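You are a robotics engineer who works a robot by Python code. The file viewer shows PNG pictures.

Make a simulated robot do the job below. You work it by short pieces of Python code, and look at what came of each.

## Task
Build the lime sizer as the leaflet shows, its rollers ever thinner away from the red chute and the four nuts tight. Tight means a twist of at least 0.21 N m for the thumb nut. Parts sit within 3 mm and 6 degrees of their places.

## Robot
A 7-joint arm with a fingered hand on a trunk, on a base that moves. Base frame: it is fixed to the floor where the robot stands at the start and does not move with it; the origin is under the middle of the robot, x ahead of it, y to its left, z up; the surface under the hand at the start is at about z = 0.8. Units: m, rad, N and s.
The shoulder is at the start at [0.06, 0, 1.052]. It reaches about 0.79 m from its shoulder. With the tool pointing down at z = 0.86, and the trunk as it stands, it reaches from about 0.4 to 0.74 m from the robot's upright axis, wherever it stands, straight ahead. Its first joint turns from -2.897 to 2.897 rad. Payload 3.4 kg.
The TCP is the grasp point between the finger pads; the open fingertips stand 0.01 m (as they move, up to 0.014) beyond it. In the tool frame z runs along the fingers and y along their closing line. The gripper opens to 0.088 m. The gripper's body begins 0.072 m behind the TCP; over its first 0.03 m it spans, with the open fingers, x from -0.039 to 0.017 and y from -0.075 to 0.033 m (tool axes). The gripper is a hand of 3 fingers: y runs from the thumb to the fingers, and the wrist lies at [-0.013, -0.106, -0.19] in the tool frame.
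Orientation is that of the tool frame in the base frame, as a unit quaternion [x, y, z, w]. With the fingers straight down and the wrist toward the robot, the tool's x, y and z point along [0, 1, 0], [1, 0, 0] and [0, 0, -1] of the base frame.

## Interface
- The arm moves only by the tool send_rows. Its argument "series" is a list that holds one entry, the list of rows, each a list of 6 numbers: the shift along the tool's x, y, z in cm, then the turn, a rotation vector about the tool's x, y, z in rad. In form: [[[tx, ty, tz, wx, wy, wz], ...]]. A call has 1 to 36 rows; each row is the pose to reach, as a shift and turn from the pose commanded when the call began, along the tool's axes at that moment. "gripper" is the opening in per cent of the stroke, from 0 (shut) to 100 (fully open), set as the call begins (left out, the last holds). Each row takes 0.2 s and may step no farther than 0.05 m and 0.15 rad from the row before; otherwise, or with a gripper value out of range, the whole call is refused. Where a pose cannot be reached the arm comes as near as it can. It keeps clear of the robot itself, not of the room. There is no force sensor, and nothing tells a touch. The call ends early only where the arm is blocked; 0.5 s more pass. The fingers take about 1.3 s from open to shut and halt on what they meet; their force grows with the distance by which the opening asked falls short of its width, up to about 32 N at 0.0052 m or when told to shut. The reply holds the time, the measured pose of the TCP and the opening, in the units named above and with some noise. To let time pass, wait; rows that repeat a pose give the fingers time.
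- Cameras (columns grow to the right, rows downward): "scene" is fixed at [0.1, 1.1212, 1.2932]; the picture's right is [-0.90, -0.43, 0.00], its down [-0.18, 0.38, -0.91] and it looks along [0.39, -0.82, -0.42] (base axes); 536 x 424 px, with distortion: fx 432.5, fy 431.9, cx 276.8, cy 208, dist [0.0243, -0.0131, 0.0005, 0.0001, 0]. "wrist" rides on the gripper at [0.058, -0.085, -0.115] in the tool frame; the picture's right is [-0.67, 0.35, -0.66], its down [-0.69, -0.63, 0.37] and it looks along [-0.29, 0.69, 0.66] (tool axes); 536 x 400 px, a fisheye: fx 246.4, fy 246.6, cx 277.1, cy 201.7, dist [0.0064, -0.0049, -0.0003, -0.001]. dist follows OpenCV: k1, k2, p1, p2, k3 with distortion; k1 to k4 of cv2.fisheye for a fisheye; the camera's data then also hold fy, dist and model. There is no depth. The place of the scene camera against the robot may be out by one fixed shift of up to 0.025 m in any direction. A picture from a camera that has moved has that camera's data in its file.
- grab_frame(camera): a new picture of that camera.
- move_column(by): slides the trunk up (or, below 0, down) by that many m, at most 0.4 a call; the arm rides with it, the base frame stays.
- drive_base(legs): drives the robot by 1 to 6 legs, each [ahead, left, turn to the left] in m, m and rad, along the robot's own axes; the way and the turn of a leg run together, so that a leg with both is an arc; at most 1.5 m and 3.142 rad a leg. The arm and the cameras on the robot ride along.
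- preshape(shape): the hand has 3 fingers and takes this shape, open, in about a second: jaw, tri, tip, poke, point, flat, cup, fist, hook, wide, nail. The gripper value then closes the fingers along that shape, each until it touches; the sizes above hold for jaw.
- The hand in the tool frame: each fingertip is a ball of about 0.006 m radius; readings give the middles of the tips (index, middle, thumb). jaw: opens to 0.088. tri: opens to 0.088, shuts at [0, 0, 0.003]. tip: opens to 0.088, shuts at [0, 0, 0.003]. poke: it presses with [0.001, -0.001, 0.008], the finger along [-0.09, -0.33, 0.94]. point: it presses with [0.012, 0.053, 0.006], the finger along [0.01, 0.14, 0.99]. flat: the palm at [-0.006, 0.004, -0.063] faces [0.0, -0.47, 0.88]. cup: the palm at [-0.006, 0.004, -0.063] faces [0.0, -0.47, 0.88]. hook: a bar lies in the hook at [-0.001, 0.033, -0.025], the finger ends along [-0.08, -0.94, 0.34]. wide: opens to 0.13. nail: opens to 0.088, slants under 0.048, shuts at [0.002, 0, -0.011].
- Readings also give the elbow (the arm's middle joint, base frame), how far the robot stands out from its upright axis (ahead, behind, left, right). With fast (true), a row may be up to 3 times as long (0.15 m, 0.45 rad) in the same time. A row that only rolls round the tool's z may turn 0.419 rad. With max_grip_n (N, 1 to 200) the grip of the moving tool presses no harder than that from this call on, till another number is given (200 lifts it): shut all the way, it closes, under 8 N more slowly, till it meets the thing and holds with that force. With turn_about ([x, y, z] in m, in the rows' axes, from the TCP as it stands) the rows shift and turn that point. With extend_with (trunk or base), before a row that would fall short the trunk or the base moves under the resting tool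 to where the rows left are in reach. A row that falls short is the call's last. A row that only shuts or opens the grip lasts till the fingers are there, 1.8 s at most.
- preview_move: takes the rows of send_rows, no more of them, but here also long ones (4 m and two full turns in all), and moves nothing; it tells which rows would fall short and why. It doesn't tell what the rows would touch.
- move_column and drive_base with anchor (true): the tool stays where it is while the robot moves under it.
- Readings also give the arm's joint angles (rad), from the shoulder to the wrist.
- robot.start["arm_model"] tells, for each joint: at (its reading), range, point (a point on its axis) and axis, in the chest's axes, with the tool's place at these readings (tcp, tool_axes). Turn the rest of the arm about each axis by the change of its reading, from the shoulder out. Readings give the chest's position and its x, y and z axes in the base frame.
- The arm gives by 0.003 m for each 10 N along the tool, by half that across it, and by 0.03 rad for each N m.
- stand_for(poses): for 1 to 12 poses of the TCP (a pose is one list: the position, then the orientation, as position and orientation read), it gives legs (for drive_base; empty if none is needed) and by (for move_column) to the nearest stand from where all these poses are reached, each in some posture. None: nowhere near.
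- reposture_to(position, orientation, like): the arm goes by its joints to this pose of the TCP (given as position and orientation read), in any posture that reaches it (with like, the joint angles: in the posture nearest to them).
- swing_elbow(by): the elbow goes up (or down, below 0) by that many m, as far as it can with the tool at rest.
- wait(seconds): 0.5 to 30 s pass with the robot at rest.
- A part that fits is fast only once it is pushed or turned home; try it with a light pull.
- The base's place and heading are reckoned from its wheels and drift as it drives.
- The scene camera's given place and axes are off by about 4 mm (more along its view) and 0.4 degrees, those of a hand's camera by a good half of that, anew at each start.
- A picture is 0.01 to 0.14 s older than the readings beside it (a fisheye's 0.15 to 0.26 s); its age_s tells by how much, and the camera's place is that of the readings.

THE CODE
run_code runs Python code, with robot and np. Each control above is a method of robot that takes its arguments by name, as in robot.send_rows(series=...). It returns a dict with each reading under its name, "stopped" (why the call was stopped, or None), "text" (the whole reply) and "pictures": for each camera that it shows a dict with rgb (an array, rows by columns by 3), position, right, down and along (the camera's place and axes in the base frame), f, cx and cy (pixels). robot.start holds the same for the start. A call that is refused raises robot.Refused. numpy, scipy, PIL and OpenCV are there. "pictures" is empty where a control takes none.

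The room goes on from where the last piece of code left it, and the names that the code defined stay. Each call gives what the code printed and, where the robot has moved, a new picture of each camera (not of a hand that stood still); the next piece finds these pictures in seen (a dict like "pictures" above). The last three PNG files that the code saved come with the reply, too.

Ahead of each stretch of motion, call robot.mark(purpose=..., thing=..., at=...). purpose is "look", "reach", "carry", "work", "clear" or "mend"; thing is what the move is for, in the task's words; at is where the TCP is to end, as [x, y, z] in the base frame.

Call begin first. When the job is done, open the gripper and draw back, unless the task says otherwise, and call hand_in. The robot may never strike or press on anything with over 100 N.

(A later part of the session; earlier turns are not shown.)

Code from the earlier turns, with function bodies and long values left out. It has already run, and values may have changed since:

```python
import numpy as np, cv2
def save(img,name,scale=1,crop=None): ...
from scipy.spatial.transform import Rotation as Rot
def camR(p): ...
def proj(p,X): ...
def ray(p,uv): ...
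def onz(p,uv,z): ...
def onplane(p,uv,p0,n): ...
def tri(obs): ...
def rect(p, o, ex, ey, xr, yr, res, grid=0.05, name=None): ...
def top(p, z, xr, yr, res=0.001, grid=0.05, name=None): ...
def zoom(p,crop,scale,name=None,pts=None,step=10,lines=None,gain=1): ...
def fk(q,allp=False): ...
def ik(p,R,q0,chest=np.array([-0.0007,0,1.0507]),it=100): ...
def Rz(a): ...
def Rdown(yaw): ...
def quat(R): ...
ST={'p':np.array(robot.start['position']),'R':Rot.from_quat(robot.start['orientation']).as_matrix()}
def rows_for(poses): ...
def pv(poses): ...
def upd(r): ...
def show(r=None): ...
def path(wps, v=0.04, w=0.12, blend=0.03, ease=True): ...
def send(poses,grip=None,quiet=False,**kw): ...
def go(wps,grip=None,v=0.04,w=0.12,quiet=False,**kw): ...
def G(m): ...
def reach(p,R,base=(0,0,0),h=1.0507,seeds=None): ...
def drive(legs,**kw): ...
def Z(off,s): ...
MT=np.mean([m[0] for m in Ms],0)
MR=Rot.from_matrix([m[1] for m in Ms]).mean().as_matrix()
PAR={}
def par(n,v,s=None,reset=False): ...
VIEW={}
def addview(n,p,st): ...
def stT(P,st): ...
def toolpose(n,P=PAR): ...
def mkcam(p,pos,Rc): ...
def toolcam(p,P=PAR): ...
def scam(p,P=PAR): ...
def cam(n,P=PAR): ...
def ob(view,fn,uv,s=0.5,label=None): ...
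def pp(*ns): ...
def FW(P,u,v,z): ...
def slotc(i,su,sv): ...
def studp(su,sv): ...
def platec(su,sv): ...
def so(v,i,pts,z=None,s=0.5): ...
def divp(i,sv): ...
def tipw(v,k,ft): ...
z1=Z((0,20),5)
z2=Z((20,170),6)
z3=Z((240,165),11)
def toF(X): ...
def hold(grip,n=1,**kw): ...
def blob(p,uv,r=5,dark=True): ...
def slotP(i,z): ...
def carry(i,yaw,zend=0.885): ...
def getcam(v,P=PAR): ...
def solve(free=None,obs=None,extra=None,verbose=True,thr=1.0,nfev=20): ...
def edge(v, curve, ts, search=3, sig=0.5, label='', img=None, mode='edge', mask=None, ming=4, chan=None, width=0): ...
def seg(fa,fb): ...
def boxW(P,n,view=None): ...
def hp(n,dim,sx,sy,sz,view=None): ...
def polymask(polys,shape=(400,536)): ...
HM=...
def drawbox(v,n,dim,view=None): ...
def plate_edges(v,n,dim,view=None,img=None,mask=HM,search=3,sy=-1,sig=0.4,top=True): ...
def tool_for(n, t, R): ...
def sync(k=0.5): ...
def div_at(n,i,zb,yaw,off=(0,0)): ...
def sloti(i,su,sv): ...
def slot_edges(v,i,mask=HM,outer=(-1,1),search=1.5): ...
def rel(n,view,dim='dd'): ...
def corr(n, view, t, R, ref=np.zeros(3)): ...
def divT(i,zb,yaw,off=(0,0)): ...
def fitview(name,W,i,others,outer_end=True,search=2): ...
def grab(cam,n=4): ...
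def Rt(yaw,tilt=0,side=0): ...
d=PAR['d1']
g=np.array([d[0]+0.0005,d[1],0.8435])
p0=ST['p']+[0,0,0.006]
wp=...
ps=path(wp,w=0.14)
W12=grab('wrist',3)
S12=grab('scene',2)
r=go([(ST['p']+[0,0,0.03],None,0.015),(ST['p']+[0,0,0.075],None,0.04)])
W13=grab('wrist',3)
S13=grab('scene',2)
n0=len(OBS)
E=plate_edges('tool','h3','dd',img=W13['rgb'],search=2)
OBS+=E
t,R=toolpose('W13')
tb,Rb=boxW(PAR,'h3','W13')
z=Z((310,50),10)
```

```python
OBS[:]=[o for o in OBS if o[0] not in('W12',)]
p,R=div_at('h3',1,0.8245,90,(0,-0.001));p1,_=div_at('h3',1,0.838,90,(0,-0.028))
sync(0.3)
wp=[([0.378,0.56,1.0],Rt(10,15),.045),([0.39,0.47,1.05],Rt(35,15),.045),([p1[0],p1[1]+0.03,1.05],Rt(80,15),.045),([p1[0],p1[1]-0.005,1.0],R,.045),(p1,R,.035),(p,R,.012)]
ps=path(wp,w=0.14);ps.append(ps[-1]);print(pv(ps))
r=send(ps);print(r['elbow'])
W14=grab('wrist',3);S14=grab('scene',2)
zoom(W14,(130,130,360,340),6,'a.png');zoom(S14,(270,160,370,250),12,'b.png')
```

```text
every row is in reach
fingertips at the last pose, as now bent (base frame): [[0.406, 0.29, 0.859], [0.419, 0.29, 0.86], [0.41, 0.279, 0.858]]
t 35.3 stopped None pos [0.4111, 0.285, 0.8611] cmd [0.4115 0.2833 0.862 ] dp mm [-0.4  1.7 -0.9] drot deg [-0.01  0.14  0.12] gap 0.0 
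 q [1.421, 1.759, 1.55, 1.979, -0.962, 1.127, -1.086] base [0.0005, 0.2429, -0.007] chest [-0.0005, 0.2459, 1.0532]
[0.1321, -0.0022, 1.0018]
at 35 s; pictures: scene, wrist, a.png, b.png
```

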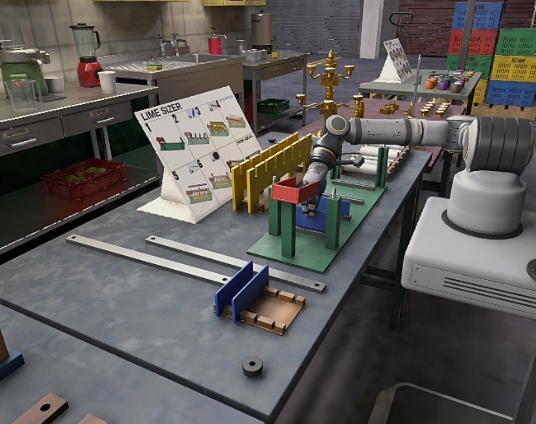

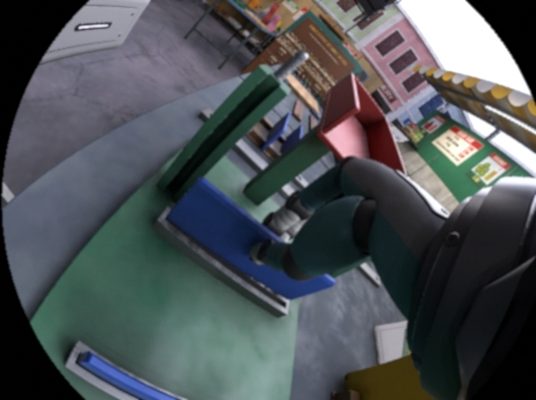

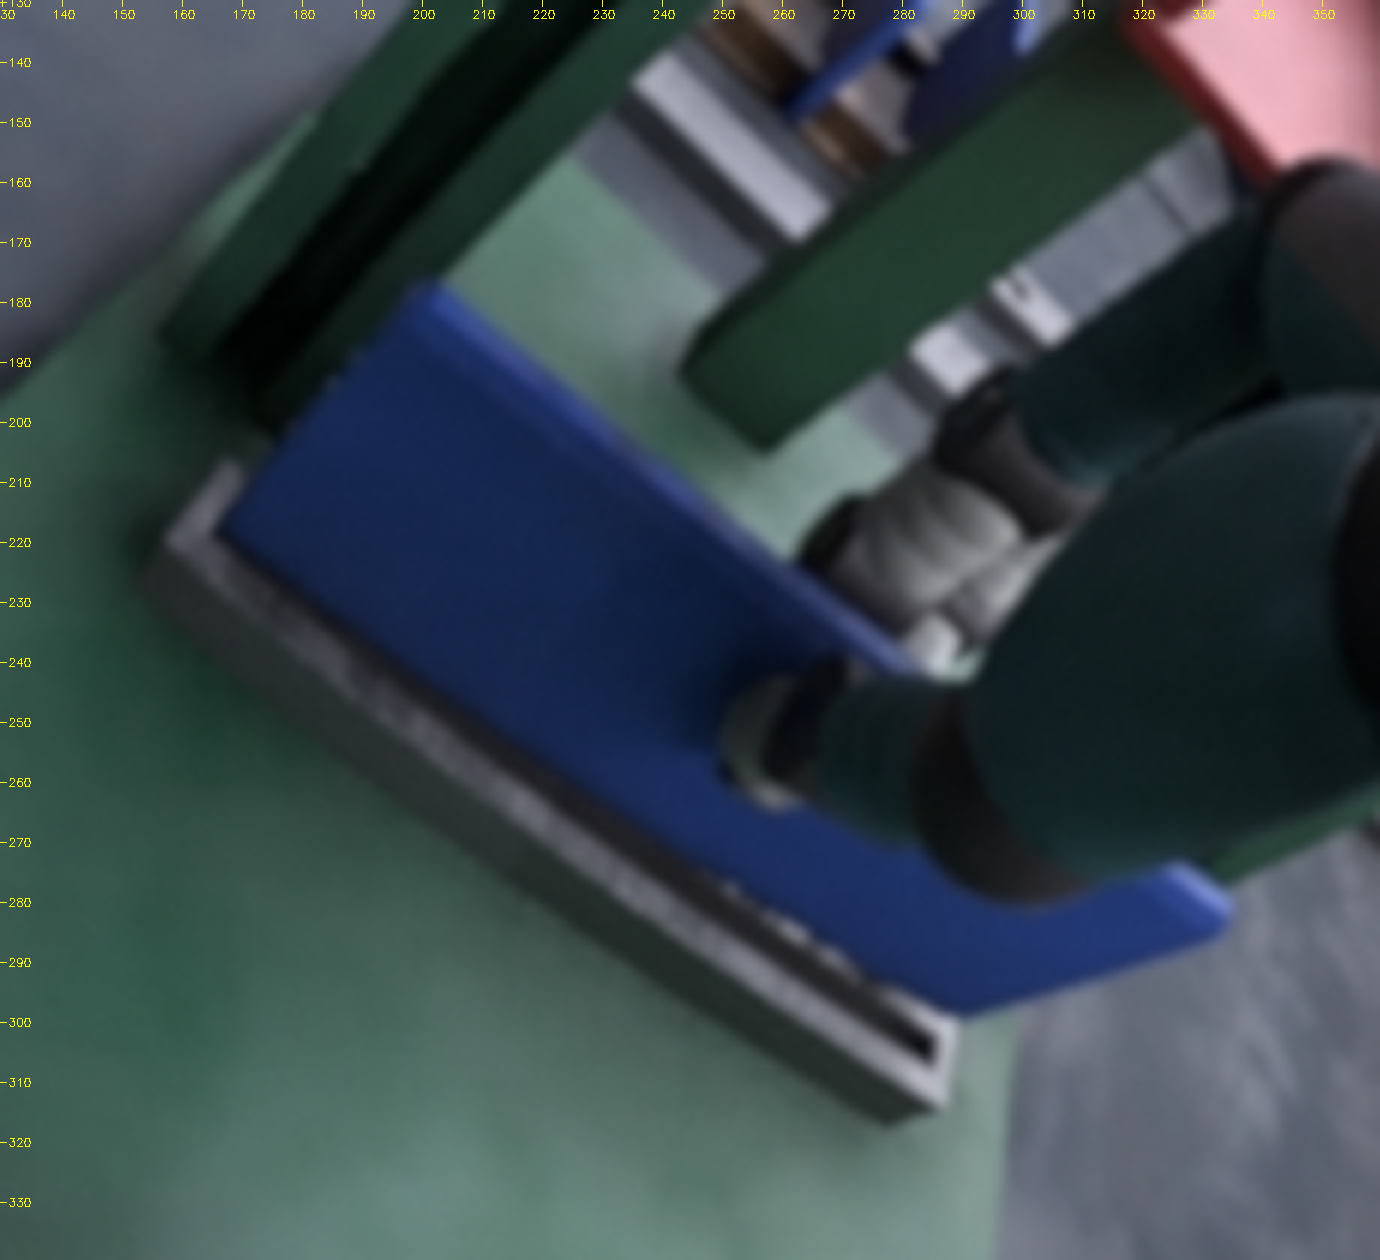

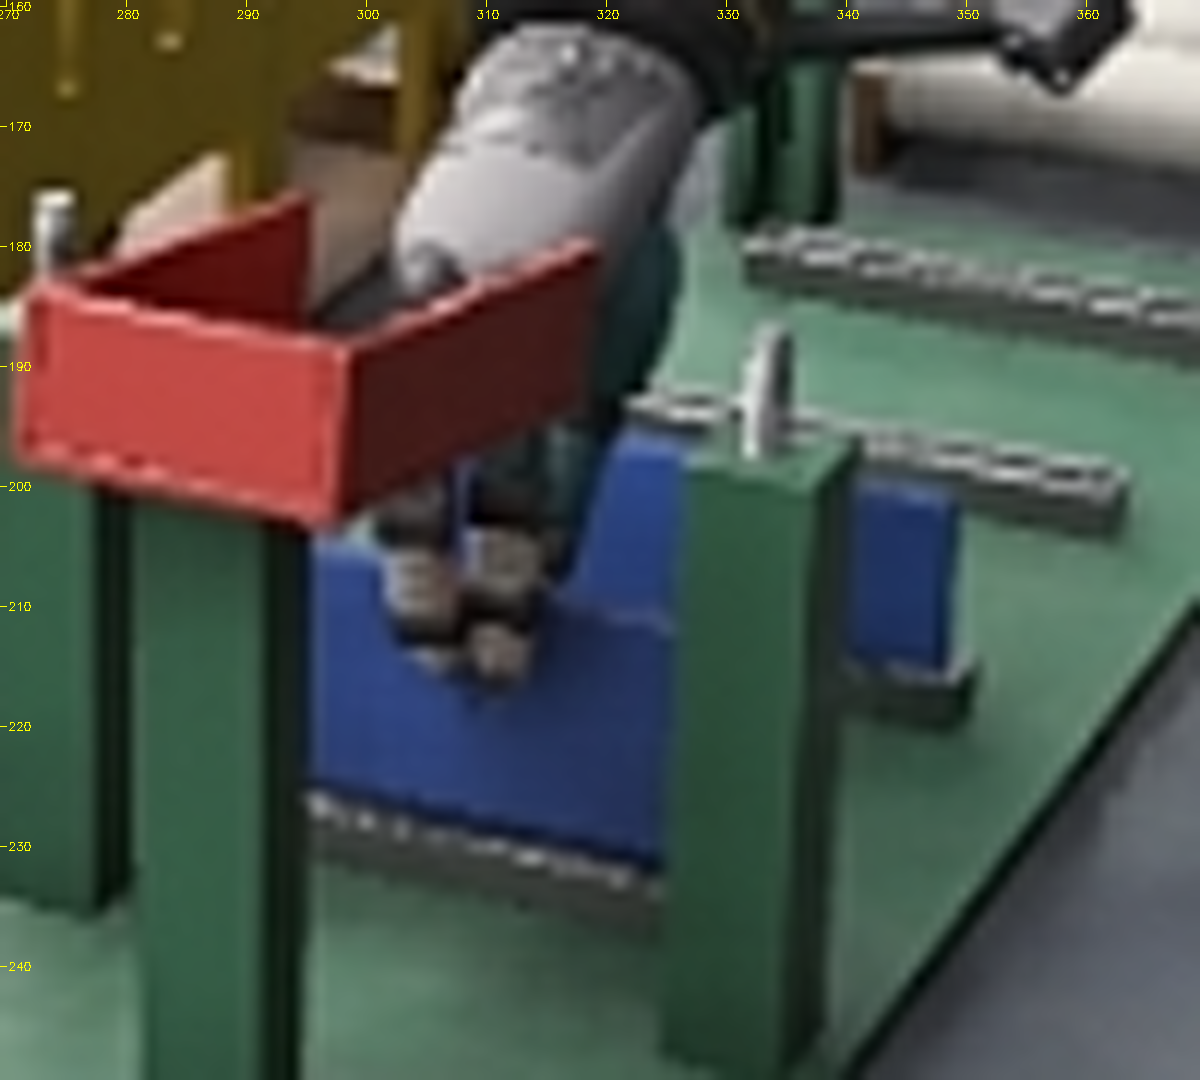

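```python
print(ST['r']['fingertips'])
addview('W14',W14,1)
z=Z((130,130),6);n0=len(OBS)
so('W14',1,[None,(944,1109),(231,458),(163,541)],z,.7);ob('W14',sloti(1,1,-1),z(930,1069),.7,'in');ob('W14',sloti(1,1,1),z(938,1037),.7,'in');ob('W14','bB1',z(1019,289),.5)
par('h4',PAR['h3'],[.002,.002,.002,.1,.1,.1])
ob('tool',hp('h4','dd',-1,-1,1),z(962,1022),.8,'b-');ob('tool',hp('h4','dd',1,-1,1),z(217,531),.8,'b+');ob('tool',hp('h4','dd',1,0,0),z(424,287),1,'t+');ob('tool',hp('h4','dd',-1,0,0),z(1234,912),1,'t-')
solve(['h4','v_W14'],OBS[n0:],[])
t=np.linspace(.05,.95,24)
OBS+=edge('W14',seg(slotc(1,-1,-1),slotc(1,1,-1)),t,1.5,.4,'out',mask=HM,ming=2)+edge('W14',seg(sloti(1,-1,-1),sloti(1,1,-1)),t,1.5,.4,'in',mask=HM,ming=4)
for s in(-1,1):OBS+=edge('W14',seg(slotc(2,-1,s),slotc(2,1,s)),np.linspace(.05,.5,10),2.5,.4,'out2',mask=HM)
OBS+=edge('W14',seg(slotc(2,-1,-1),slotc(2,-1,1)),[.25,.5,.75],2.5,.4,'out2e',mask=HM)
def plate_edges2(v,n,dim,img,search=2,ming=4):
    h=lambda *a:hp(n,dim,*a);E=[]
    E+=edge(v,seg(h(-1,1,0),h(1,1,0)),np.linspace(.04,.96,24),search,.8,'topfar',img,'edge',HM,ming=ming)
    E+=edge(v,seg(h(-1,-1,1),h(1,-1,1)),np.linspace(.04,.96,24),search,.4,'bot',img,'edge',HM,ming=ming,chan=[-.5,-.5,1])
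    E+=edge(v,seg(h(1,-1,0),h(1,-1,1)),np.linspace(.15,.92,8),search,.4,'end+',img,'edge',HM,ming=ming,chan=[-.5,-.5,1])
    E+=edge(v,seg(h(-1,-1,0),h(-1,-1,1)),np.linspace(.15,.92,8),search,.4,'end-',img,'edge',HM,ming=ming,chan=[-.5,-.5,1])
    return E
OBS+=plate_edges2('tool','h4','dd',W14['rgb'])
ex=[lambda P:(hp('h4','dd',0,0,0.2)(P)-hp('h3','dd',0,0,0.2)(P))/0.001]
solve(['h4','v_W14'],OBS[n0:],ex);pp('h4','v_W14');print(np.degrees(PAR['h4'][3:]));print(rel('h4','W14'),PAR['slotv'])
L=drawbox('tool','h4','dd')+[proj(cam('W14'),seg(sloti(1,-1,s),sloti(1,1,s))(PAR,np.linspace(0,1,20))) for s in(-1,1)]
zoom(W14,(140,160,350,330),7,'a.png',lines=L,gain=1.5);zoom(S14,(280,190,345,245),14,'b.png',lines=drawbox('S','h4','dd','W14'))
```

```text
[[0.0047, 0.005, 0.0038], [-0.0054, 0.0042, 0.0025], [0.0017, -0.0073, 0.0016]]
rms 0.436
   W14 slot1 -1 1 [168.1 205.9] [-1.2  0.5]
rms 0.324
   W14 slot1 -1 1 [168.1 205.9] [-1.2  0.3]
   tool t+ [200.2 177.4] [-1.6  0. ]
h4 [-0.0006  0.0024 -0.0088  0.1427 -0.0283 -0.1137] +- [0.0002 0.0004 0.0005 0.0069 0.0065 0.0049]
v_W14 [-0.0011 -0.0009 -0.0025 -0.0003  0.0002  0.    ] +- [0.0001 0.0001 0.0002 0.0014 0.0014 0.001 ]
[ 8.1736 -1.624  -6.5118]
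[[ 0.0598  0.167   0.8225]
 [-0.0605  0.1614  0.8188]
 [ 0.0586  0.161   0.8695]
 [-0.0617  0.1554  0.8659]] [ 0.1614  0.0533 -0.0547 -0.1626]
at 35 s; pictures: a.png, b.png
```

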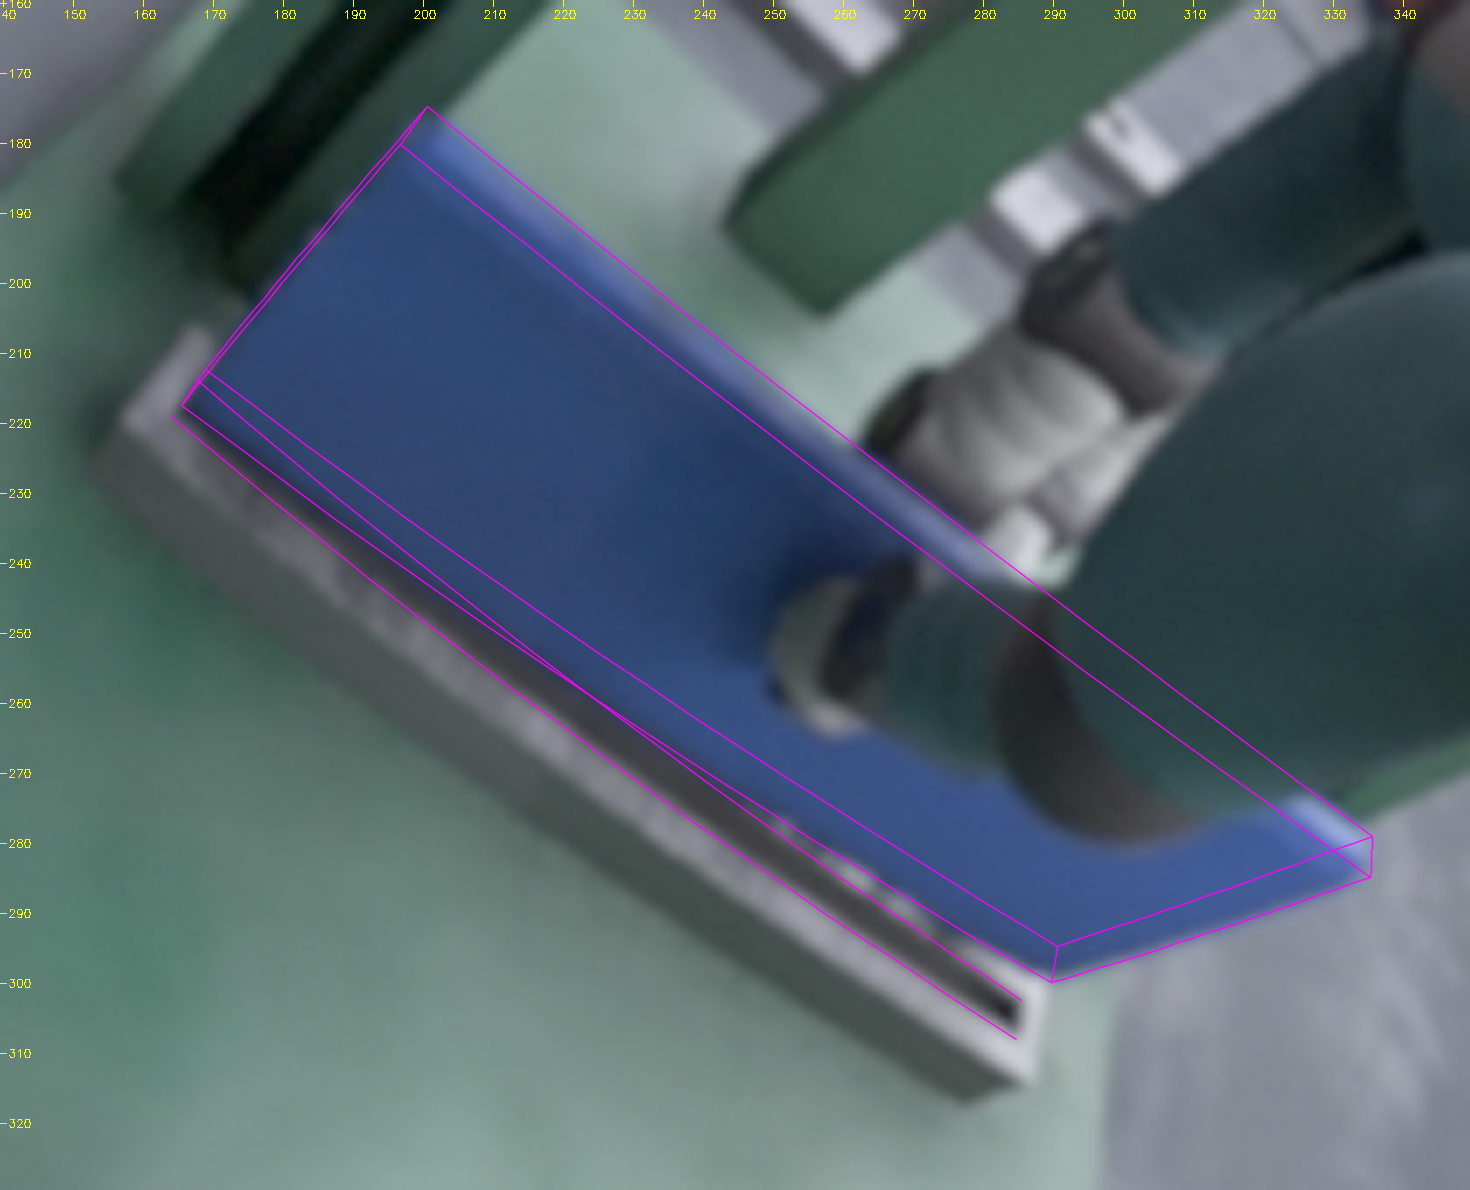

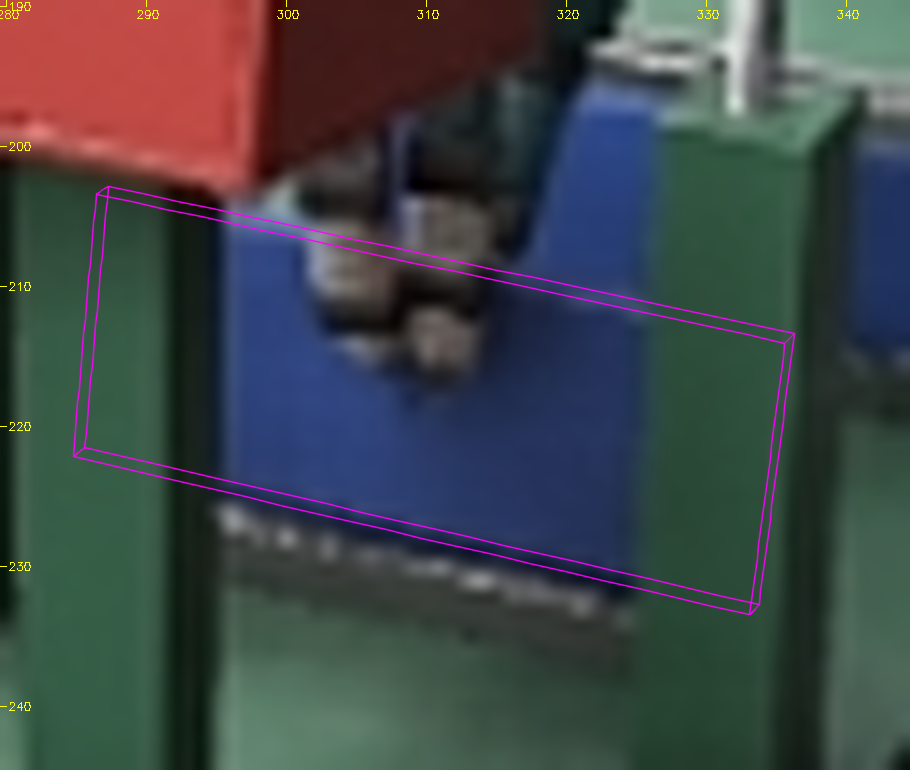

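```python
for n in ['W7','W8','W9','W11','W13','W14']:
    p_=VIEW[n]['p'];Rt_=camR(p_).T@MR.T;print(n,p_['position']-Rt_@MT,toolpose(n)[0])
def divT(i,zb,yaw,off=(0,0),lean=0):
    R=Rt(yaw,lean);return FW(PAR,off[0],PAR['slotv'][i-1]+off[1],zb)-R[:,2]*PAR['dd'][2],R
p,R=corr('h4','W14',*divT(1,0.8205,90,lean=3.5));print(p-ST['p'])
ps=path([(p,R)],v=0.004,w=0.03,ease=False);ps.append(ps[-1]);r=send(ps);print(r['fingertips'])
W15=grab('wrist',3);S15=grab('scene',2)
zoom(W15,(140,160,350,330),7,'a.png',lines=drawbox('tool','h4','dd'),gain=1.5)
```

```text
W7 [0.4053 0.1789 0.8697] [0.4053 0.1787 0.8707]
W8 [0.4103 0.1761 0.8595] [0.4102 0.1771 0.8592]
W9 [0.4093 0.1783 0.8601] [0.408  0.1778 0.8614]
W11 [0.4092 0.1781 0.848 ] [0.4084 0.1777 0.847 ]
W13 [0.3784 0.5746 0.9202] [0.3766 0.5753 0.9177]
W14 [0.4118 0.2835 0.8611] [0.4107 0.2826 0.8586]
[ 0.0013 -0.0003  0.0002]
t 36.3 stopped None pos [0.4129, 0.2836, 0.8612] cmd [0.4128 0.283  0.8621] dp mm [ 0.1  0.6 -0.9] drot deg [ 0.35 -0.18  0.04] gap 0.0 
 q [1.41, 1.7, 1.548, 2.005, -0.99, 1.091, -0.99] base [0.0005, 0.2429, -0.007] chest [-0.0005, 0.2459, 1.0531]
[[0.0047, 0.005, 0.0038], [-0.0064, 0.0036, 0.0018], [0.0035, -0.0075, 0.001]]
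at 36 s; pictures: scene, wrist, a.png
```

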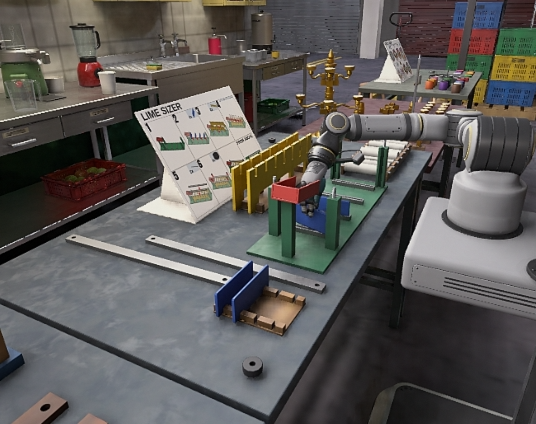

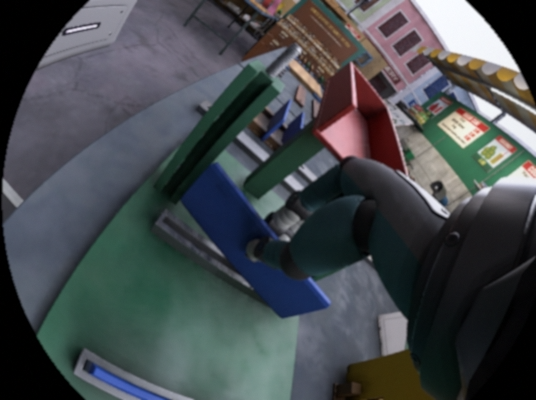

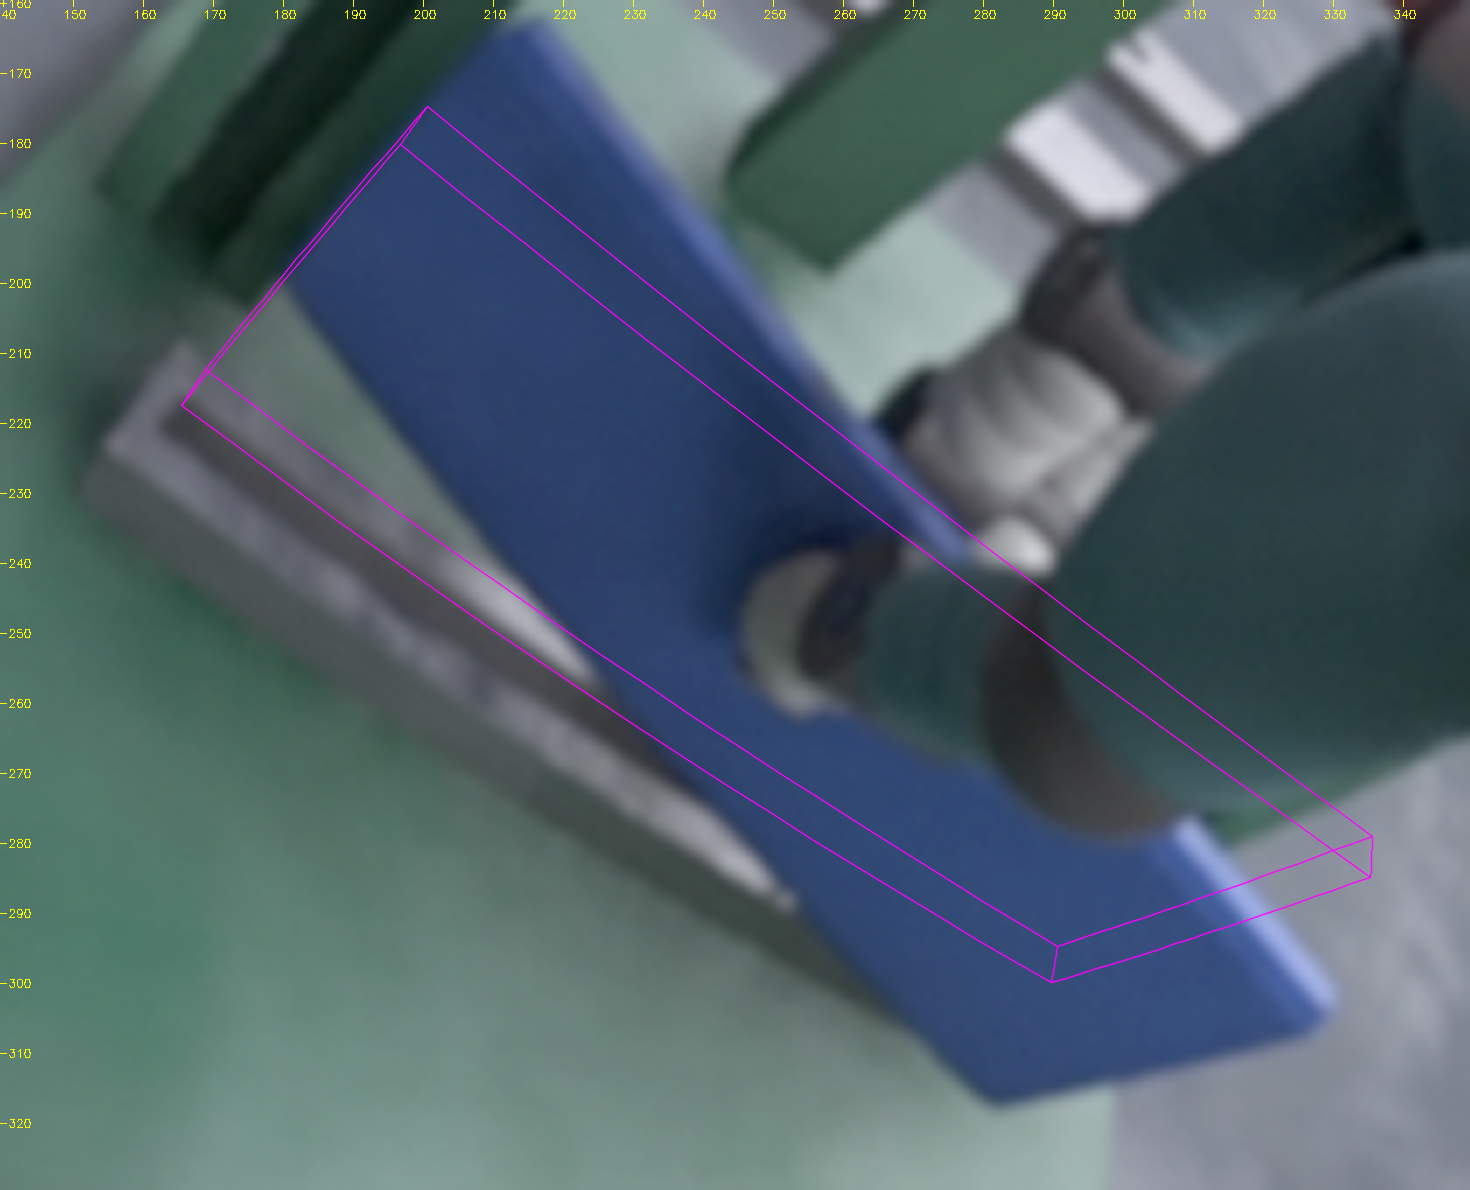

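```python
W15b=grab('wrist',3)
addview('W15',W15b,1);n0=len(OBS)
z=Z((140,160),7)
ob('W15',slotc(1,-1,-1),z(100,447),.8);ob('W15',slotc(1,-1,1),z(185,338),.8);ob('W15','bB1',z(1142,47),.5)
par('h5',[0,0.002,-0.008,0.14,0,0.2],[.003,.002,.002,.1,.1,.2])
ob('tool',hp('h5','dd',-1,-1,1),z(997,1110),.8,'b-');ob('tool',hp('h5','dd',1,-1,1),z(283,280),.8,'b+');ob('tool',hp('h5','dd',1,0,0),z(520,18),1,'t+');ob('tool',hp('h5','dd',-1,0,0),z(1338,1008),1,'t-')
solve(['h5','v_W15'],OBS[n0:],[])
OBS+=plate_edges2('tool','h5','dd',W15b['rgb'])
solve(['h5','v_W15'],OBS[n0:],[]);pp('h5','v_W15');print(np.degrees(PAR['h5'][3:]));print(rel('h5','W15'),PAR['slotv'])
del OBS[n0:]
zoom(W15b,(140,150,350,330),7,'a.png',lines=drawbox('tool','h5','dd'),gain=1.5);zoom(S15,(280,190,345,245),14,'b.png',lines=drawbox('S','h5','dd','W15'))
```

```text
rms 0.735
   W15 None [166.  207.9] [-2.2  0.5]
   W15 bB1 [302.7 166.3] [-1.1 -0.7]
rms 0.46
   W15 None [166.  207.9] [-2.2  0.5]
   W15 bB1 [302.7 166.3] [-1.1 -0.7]
   tool t+ [213.9 162.1] [-0.5 -1.1]
h5 [ 0.0011  0.0008 -0.0094  0.1041 -0.0534  0.2164] +- [0.0003 0.0004 0.0004 0.0076 0.0077 0.0072]
v_W15 [-0.0012 -0.0006 -0.0007 -0.0003  0.0002  0.0014] +- [0.0004 0.0005 0.0005 0.0014 0.0015 0.0014]
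[ 5.9638 -3.0605 12.3982]
[[ 0.0558  0.1429  0.8218]
 [-0.0581  0.1819  0.8241]
 [ 0.0552  0.1384  0.8689]
 [-0.0587  0.1774  0.8712]] [ 0.1614  0.0533 -0.0547 -0.1626]
at 36 s; pictures: a.png, b.png
```

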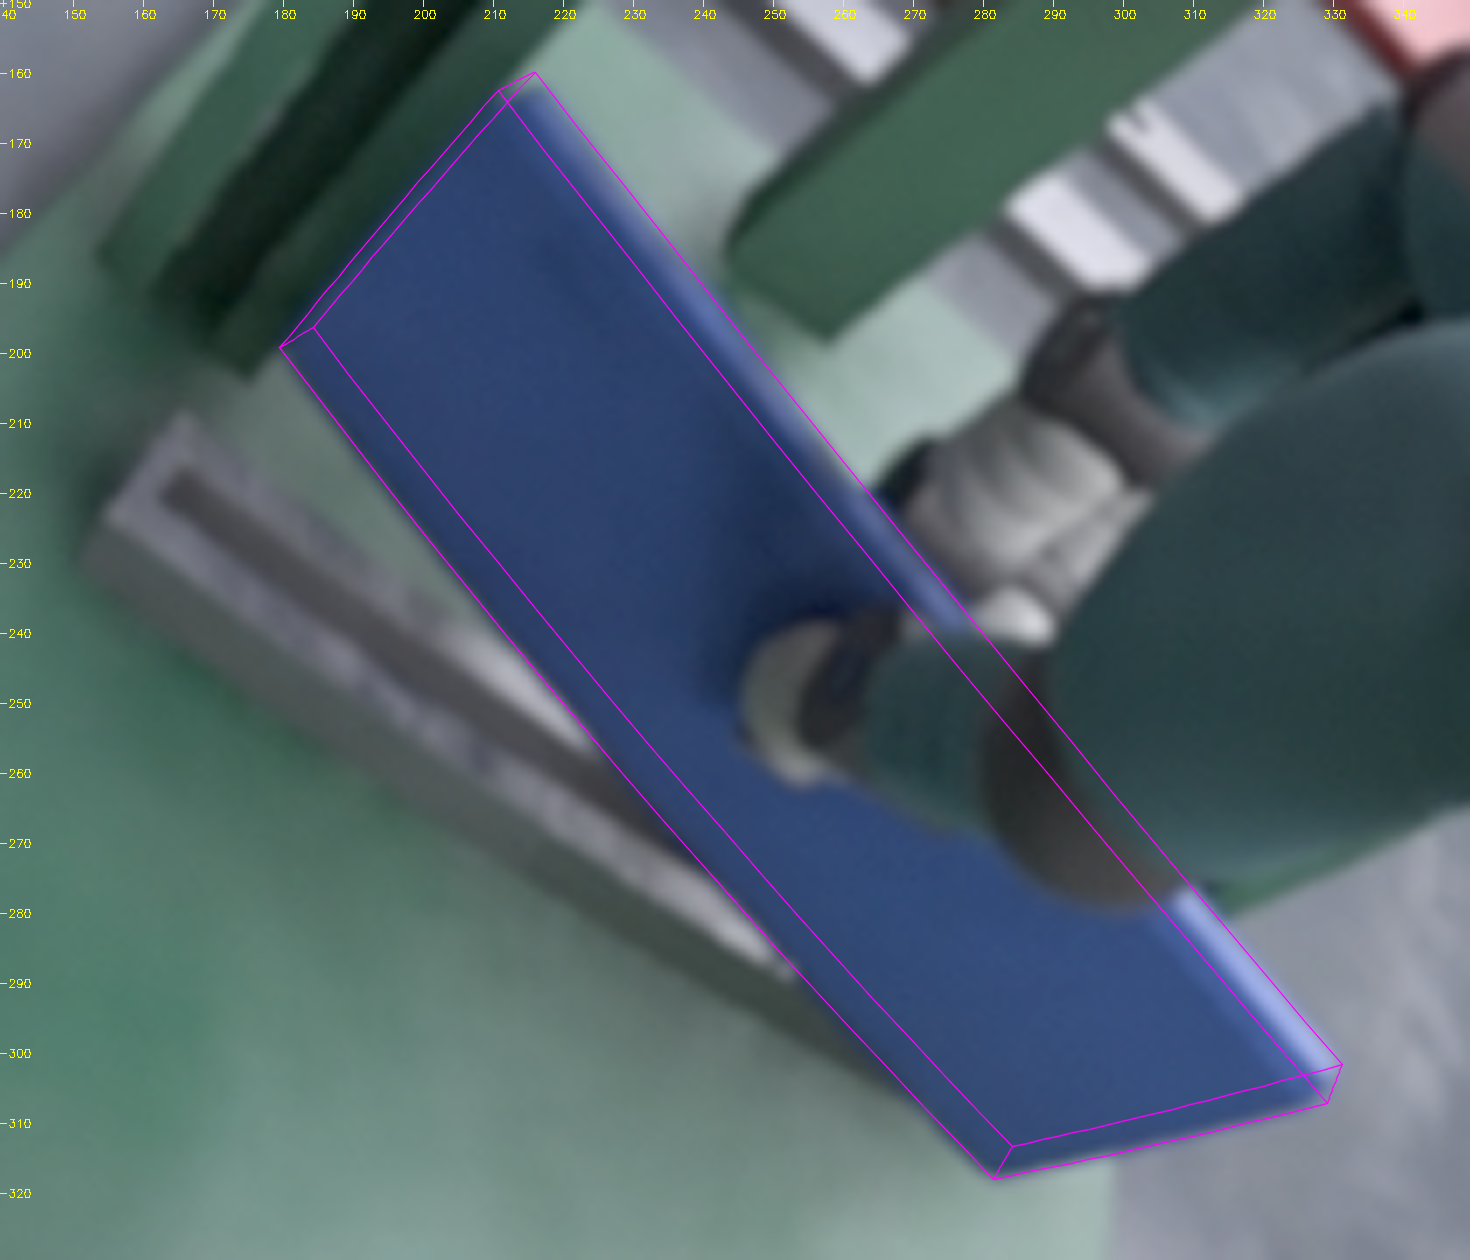

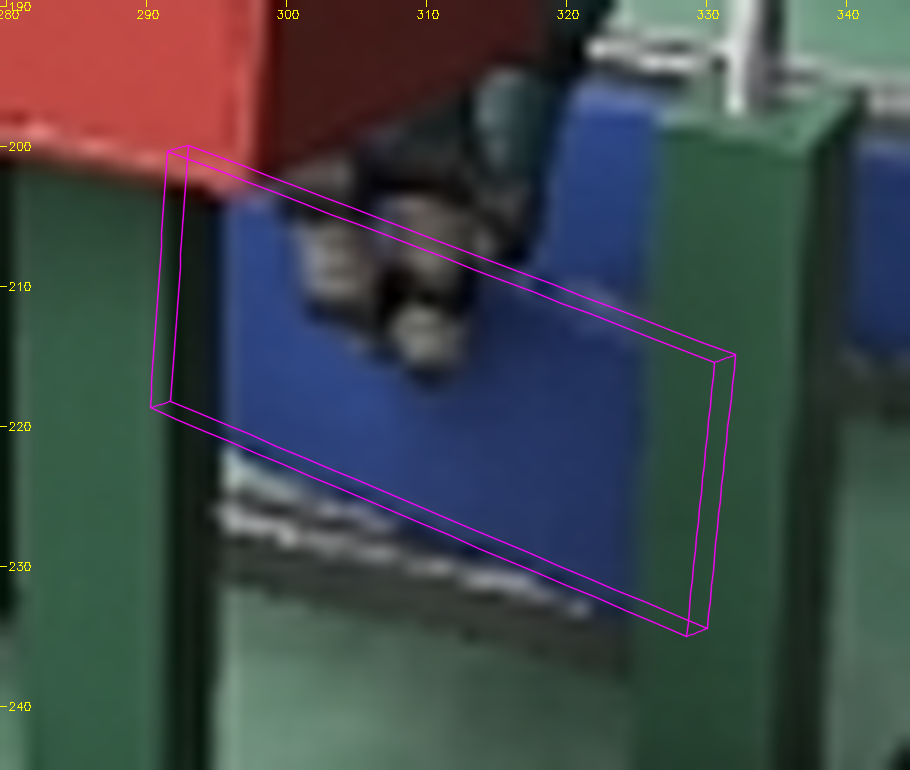

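```python
robot.mark(purpose='mend',thing='blue divider 2, twisted in the fingers',at=ST['p'].tolist())
r=hold(0,n=2,max_grip_n=10);print(r['fingertips'],r['text'][:300])
W16=grab('wrist',3)
zoom(W16,(140,150,350,330),7,'a.png',lines=drawbox('tool','h5','dd'),gain=1.5)
```

```text
t 37.3 stopped None pos [0.4129, 0.2834, 0.8612] cmd [0.4128 0.283  0.8621] dp mm [ 0.1  0.4 -0.9] drot deg [ 0.35 -0.18  0.04] gap 0.0 
 q [1.41, 1.7, 1.548, 2.005, -0.99, 1.091, -0.99] base [0.0005, 0.2429, -0.007] chest [-0.0005, 0.2459, 1.0532]
[[0.0016, 0.0057, 0.0046], [-0.0087, 0.0039, 0.0022], [0.0022, -0.0067, 0.0031]] time_s: 37.3
position: [0.4129, 0.2834, 0.8612]
orientation: [0.071, 0.992, 0.104, -0.012]
finger_gap: 0.0
shape: jaw
fingertips: [[0.0016, 0.0057, 0.0046], [-0.0087, 0.0039, 0.0022], [0.0022, -0.0067, 0.0031]]
joint angles: [1.41, 1.7, 1.548, 2.005, -0.99, 1.091, -0.99]
elbow: [0.1335, -0.0048, 1.0
at 37 s; pictures: scene, wrist, a.png
```

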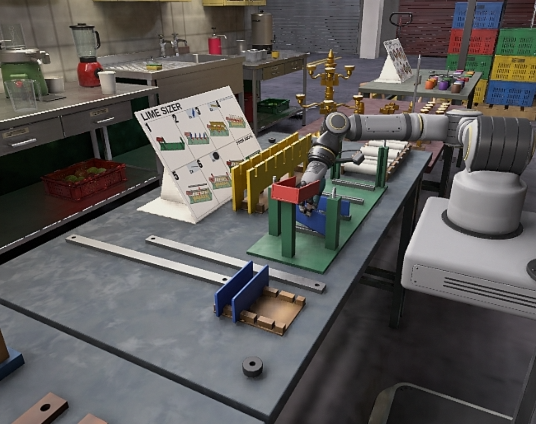

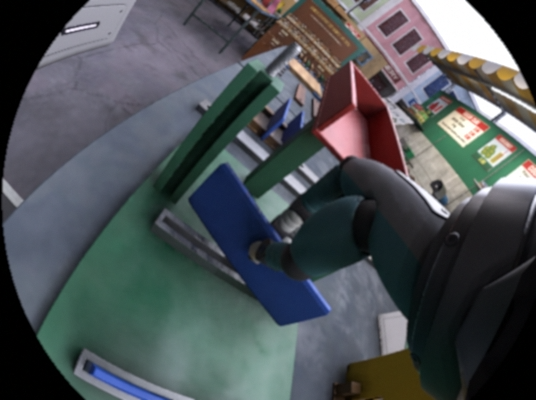

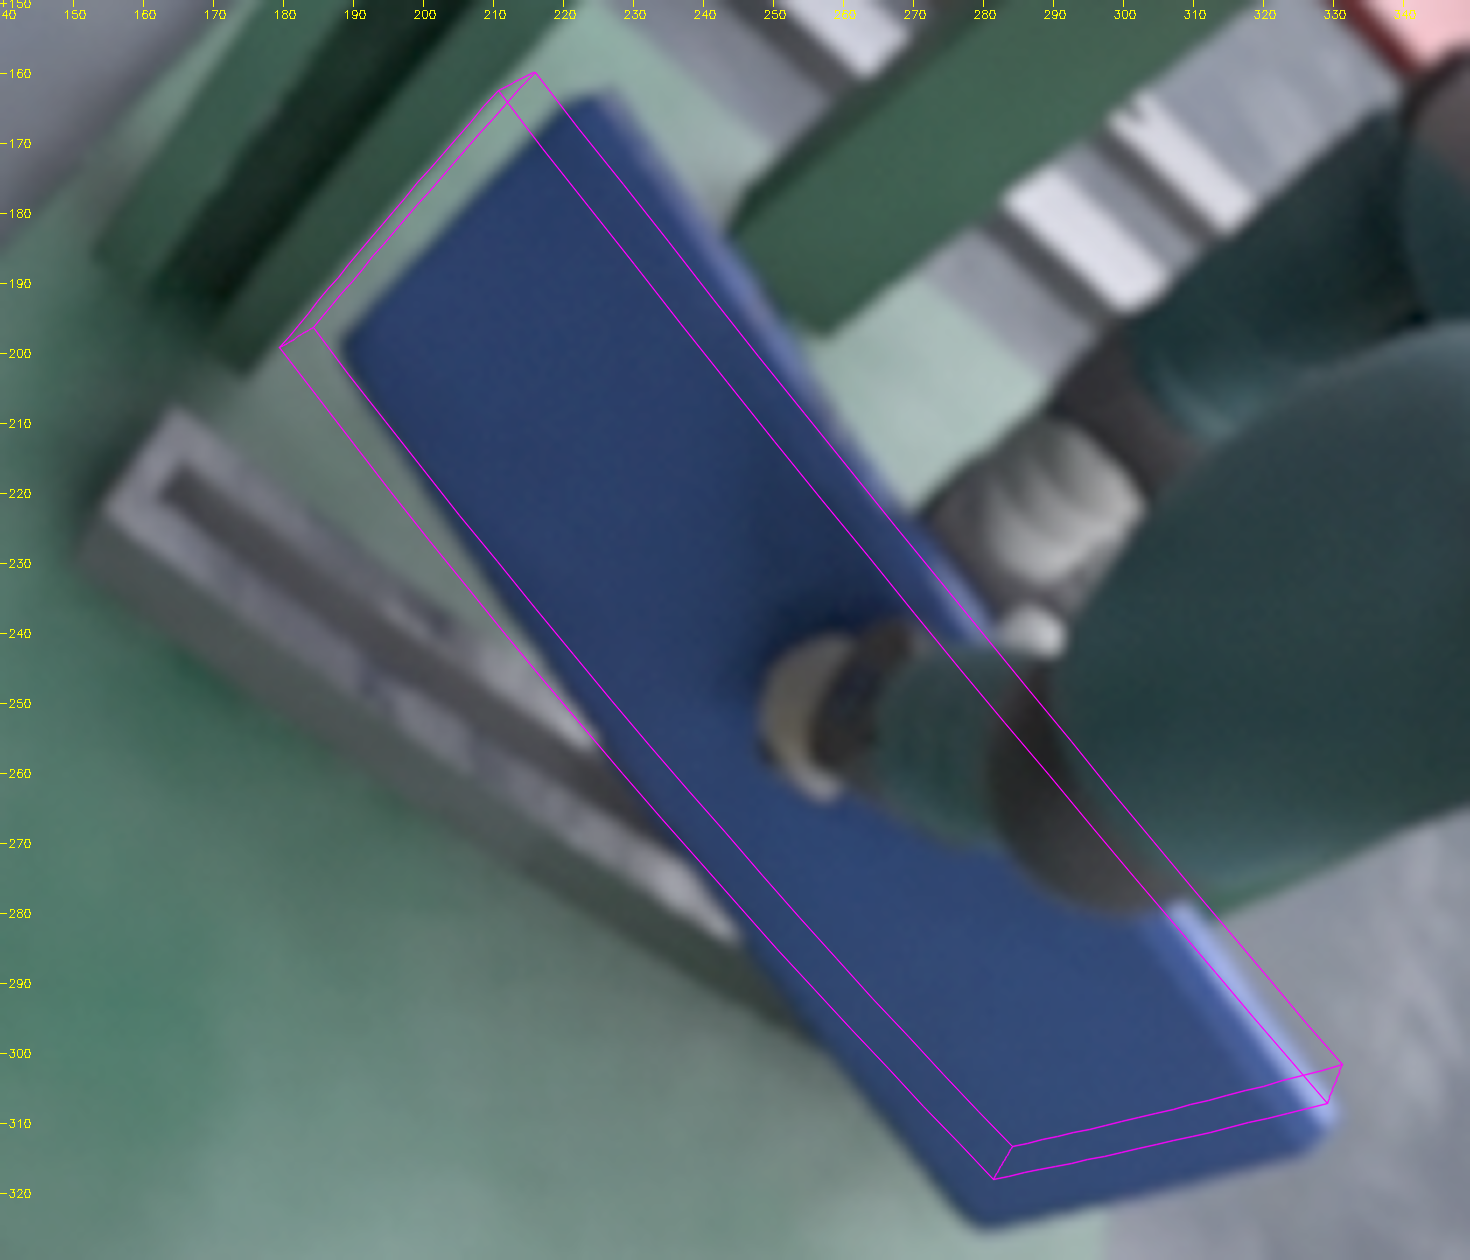

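```python
def fit_held(n,W,corners,zf,init,dim='dd',ex=[],pri=[.003,.002,.002,.1,.1,.2]):
    par(n,init,pri,reset=True);O=[]
    for key,uv in corners.items():
        O.append(('tool',hp(n,dim,*key),np.array(zf(*uv)),1.0,str(key)))
    if O:solve([n],O,ex,verbose=False)
    for it in range(2):
        E=plate_edges2('tool',n,dim,W['rgb'],search=3 if(it==0 and not O) else 2);solve([n],O+E,ex,verbose=it==1,thr=2)
    print(n,PAR[n][:3]*1000,np.degrees(PAR[n][3:]),len(E))
z=Z((140,150),7)
fit_held('h6',W16,{(-1,-1,1):(980,1236),(1,-1,1):(338,345),(1,0,0):(597,84),(-1,0,0):(1341,1123)},z,PAR['h5'])
print(rel('h6','W15'))
zoom(W16,(140,150,350,330),7,'a.png',lines=drawbox('tool','h6','dd'),gain=1.5)
S16=grab('scene',2);zoom(S16,(280,190,345,245),14,'b.png',lines=drawbox('S','h6','dd','W15'))
```

```text
rms 0.331
h6 [-2.3128  2.5257 -8.7447] [ 8.8409 -3.145  18.7833] 4
[[ 0.056   0.1358  0.8208]
 [-0.0529  0.1871  0.8239]
 [ 0.0563  0.1337  0.8682]
 [-0.0527  0.1849  0.8712]]
at 37 s; pictures: a.png, b.png
```

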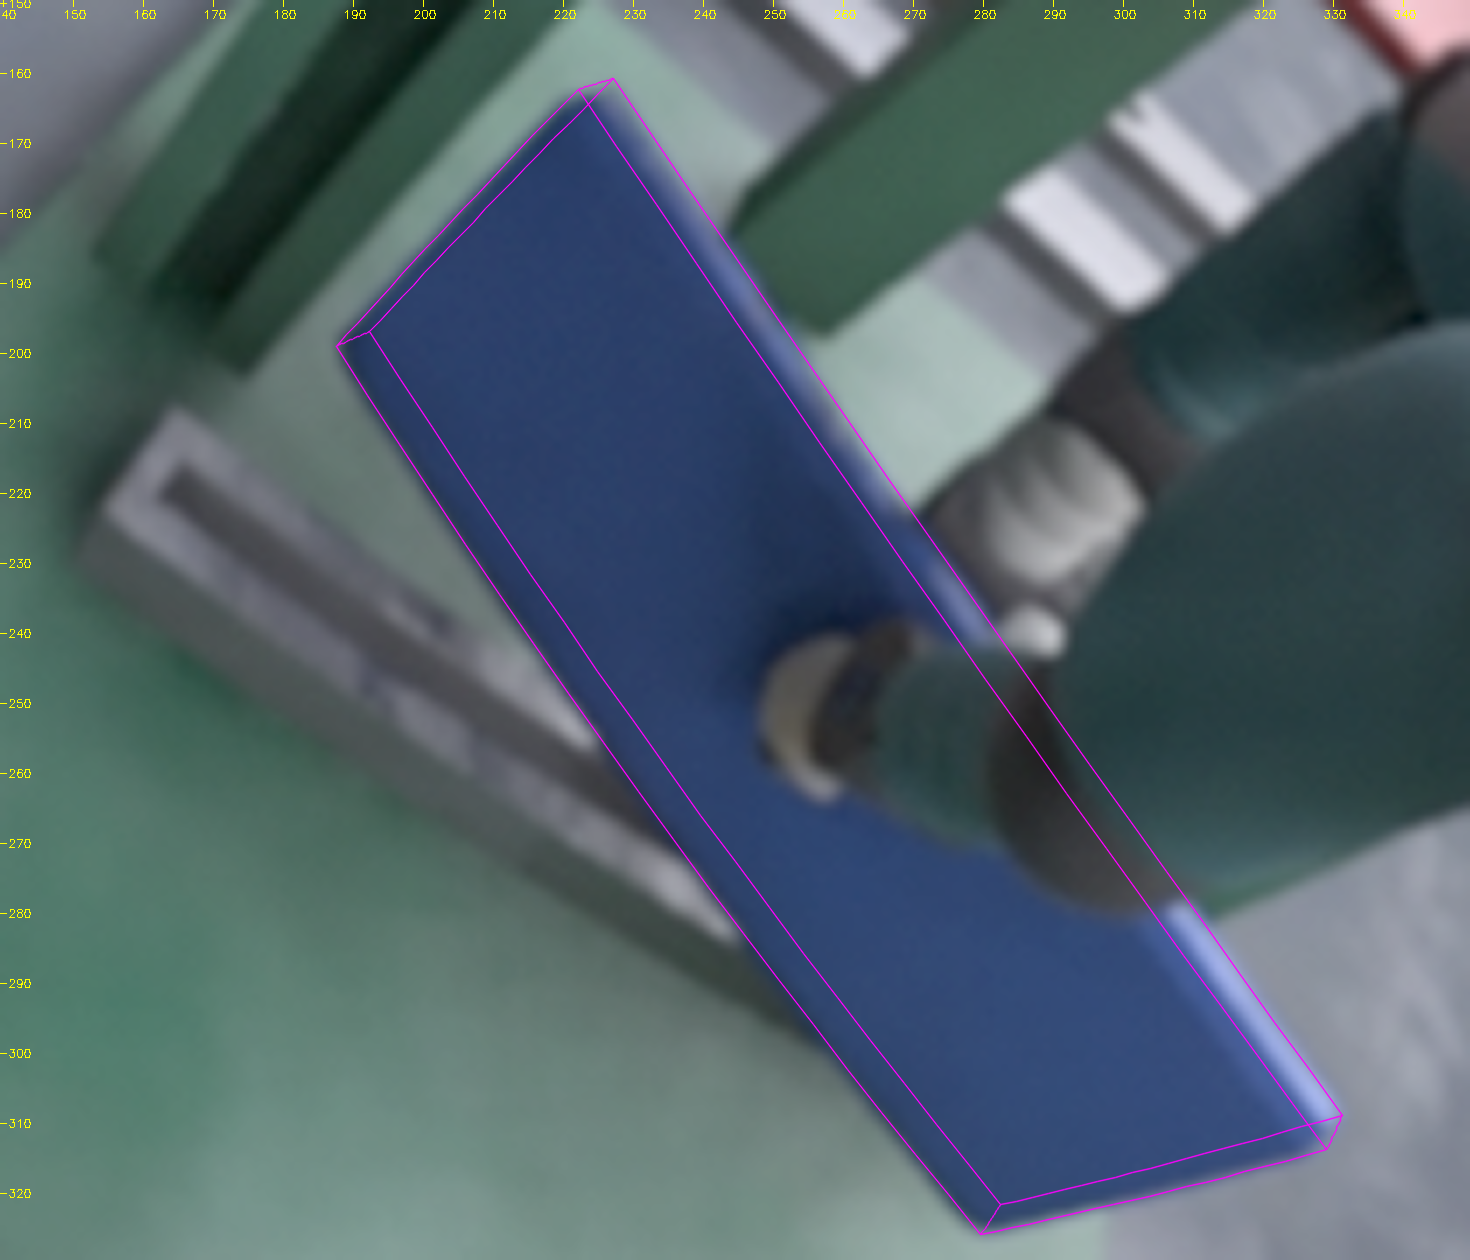

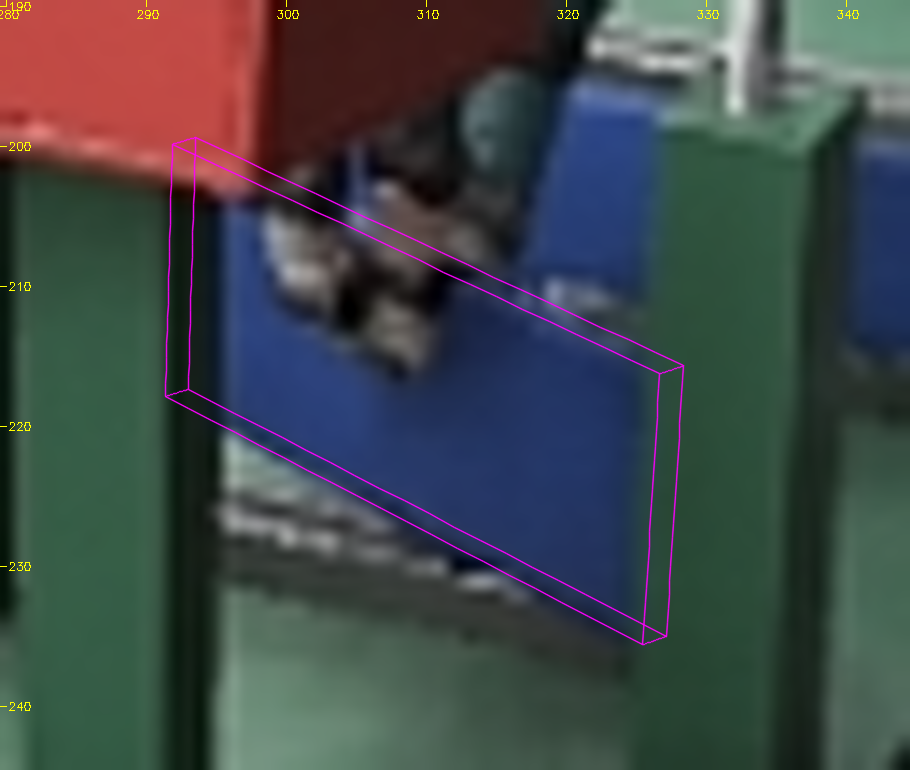

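```python
r=send([(ST['p']+[0,0,-dz],ST['R']) for dz in(0.003,0.005)]);print(r['fingertips'])
r=hold(G(0.004),max_grip_n=200);print(r['fingertips'])
W17=grab('wrist',3);S17=grab('scene',2)
zoom(W17,(140,150,350,330),7,'a.png',gain=1.5);zoom(S17,(280,190,345,245),14,'b.png')
```

```text
t 38.2 stopped None pos [0.4124, 0.2849, 0.8563] cmd [0.4128 0.283  0.8571] dp mm [-0.4  1.9 -0.8] drot deg [0.15 0.29 0.09] gap 0.0 
 q [1.403, 1.7, 1.534, 2.002, -0.995, 1.086, -0.988] base [0.0005, 0.2429, -0.007] chest [-0.0006, 0.2458, 1.0532]
[[0.0053, 0.0051, 0.0041], [-0.0095, 0.0075, 0.0044], [0.0006, -0.0067, 0.0022]]
t 39.0 stopped None pos [0.4121, 0.2848, 0.8573] cmd [0.4128 0.283  0.8571] dp mm [-0.7  1.8  0.2] drot deg [0.15 0.29 0.09] gap 0.0019 
 q [1.403, 1.7, 1.534, 2.002, -0.997, 1.084, -0.988] base [0.0005, 0.2429, -0.007] chest [-0.0005, 0.2459, 1.0532]
[[0.0059, 0.0063, 0.0047], [-0.0102, 0.0088, 0.0031], [-0.0005, -0.0095, 0.0038]]
at 39 s; pictures: scene, wrist, a.png, b.png
```

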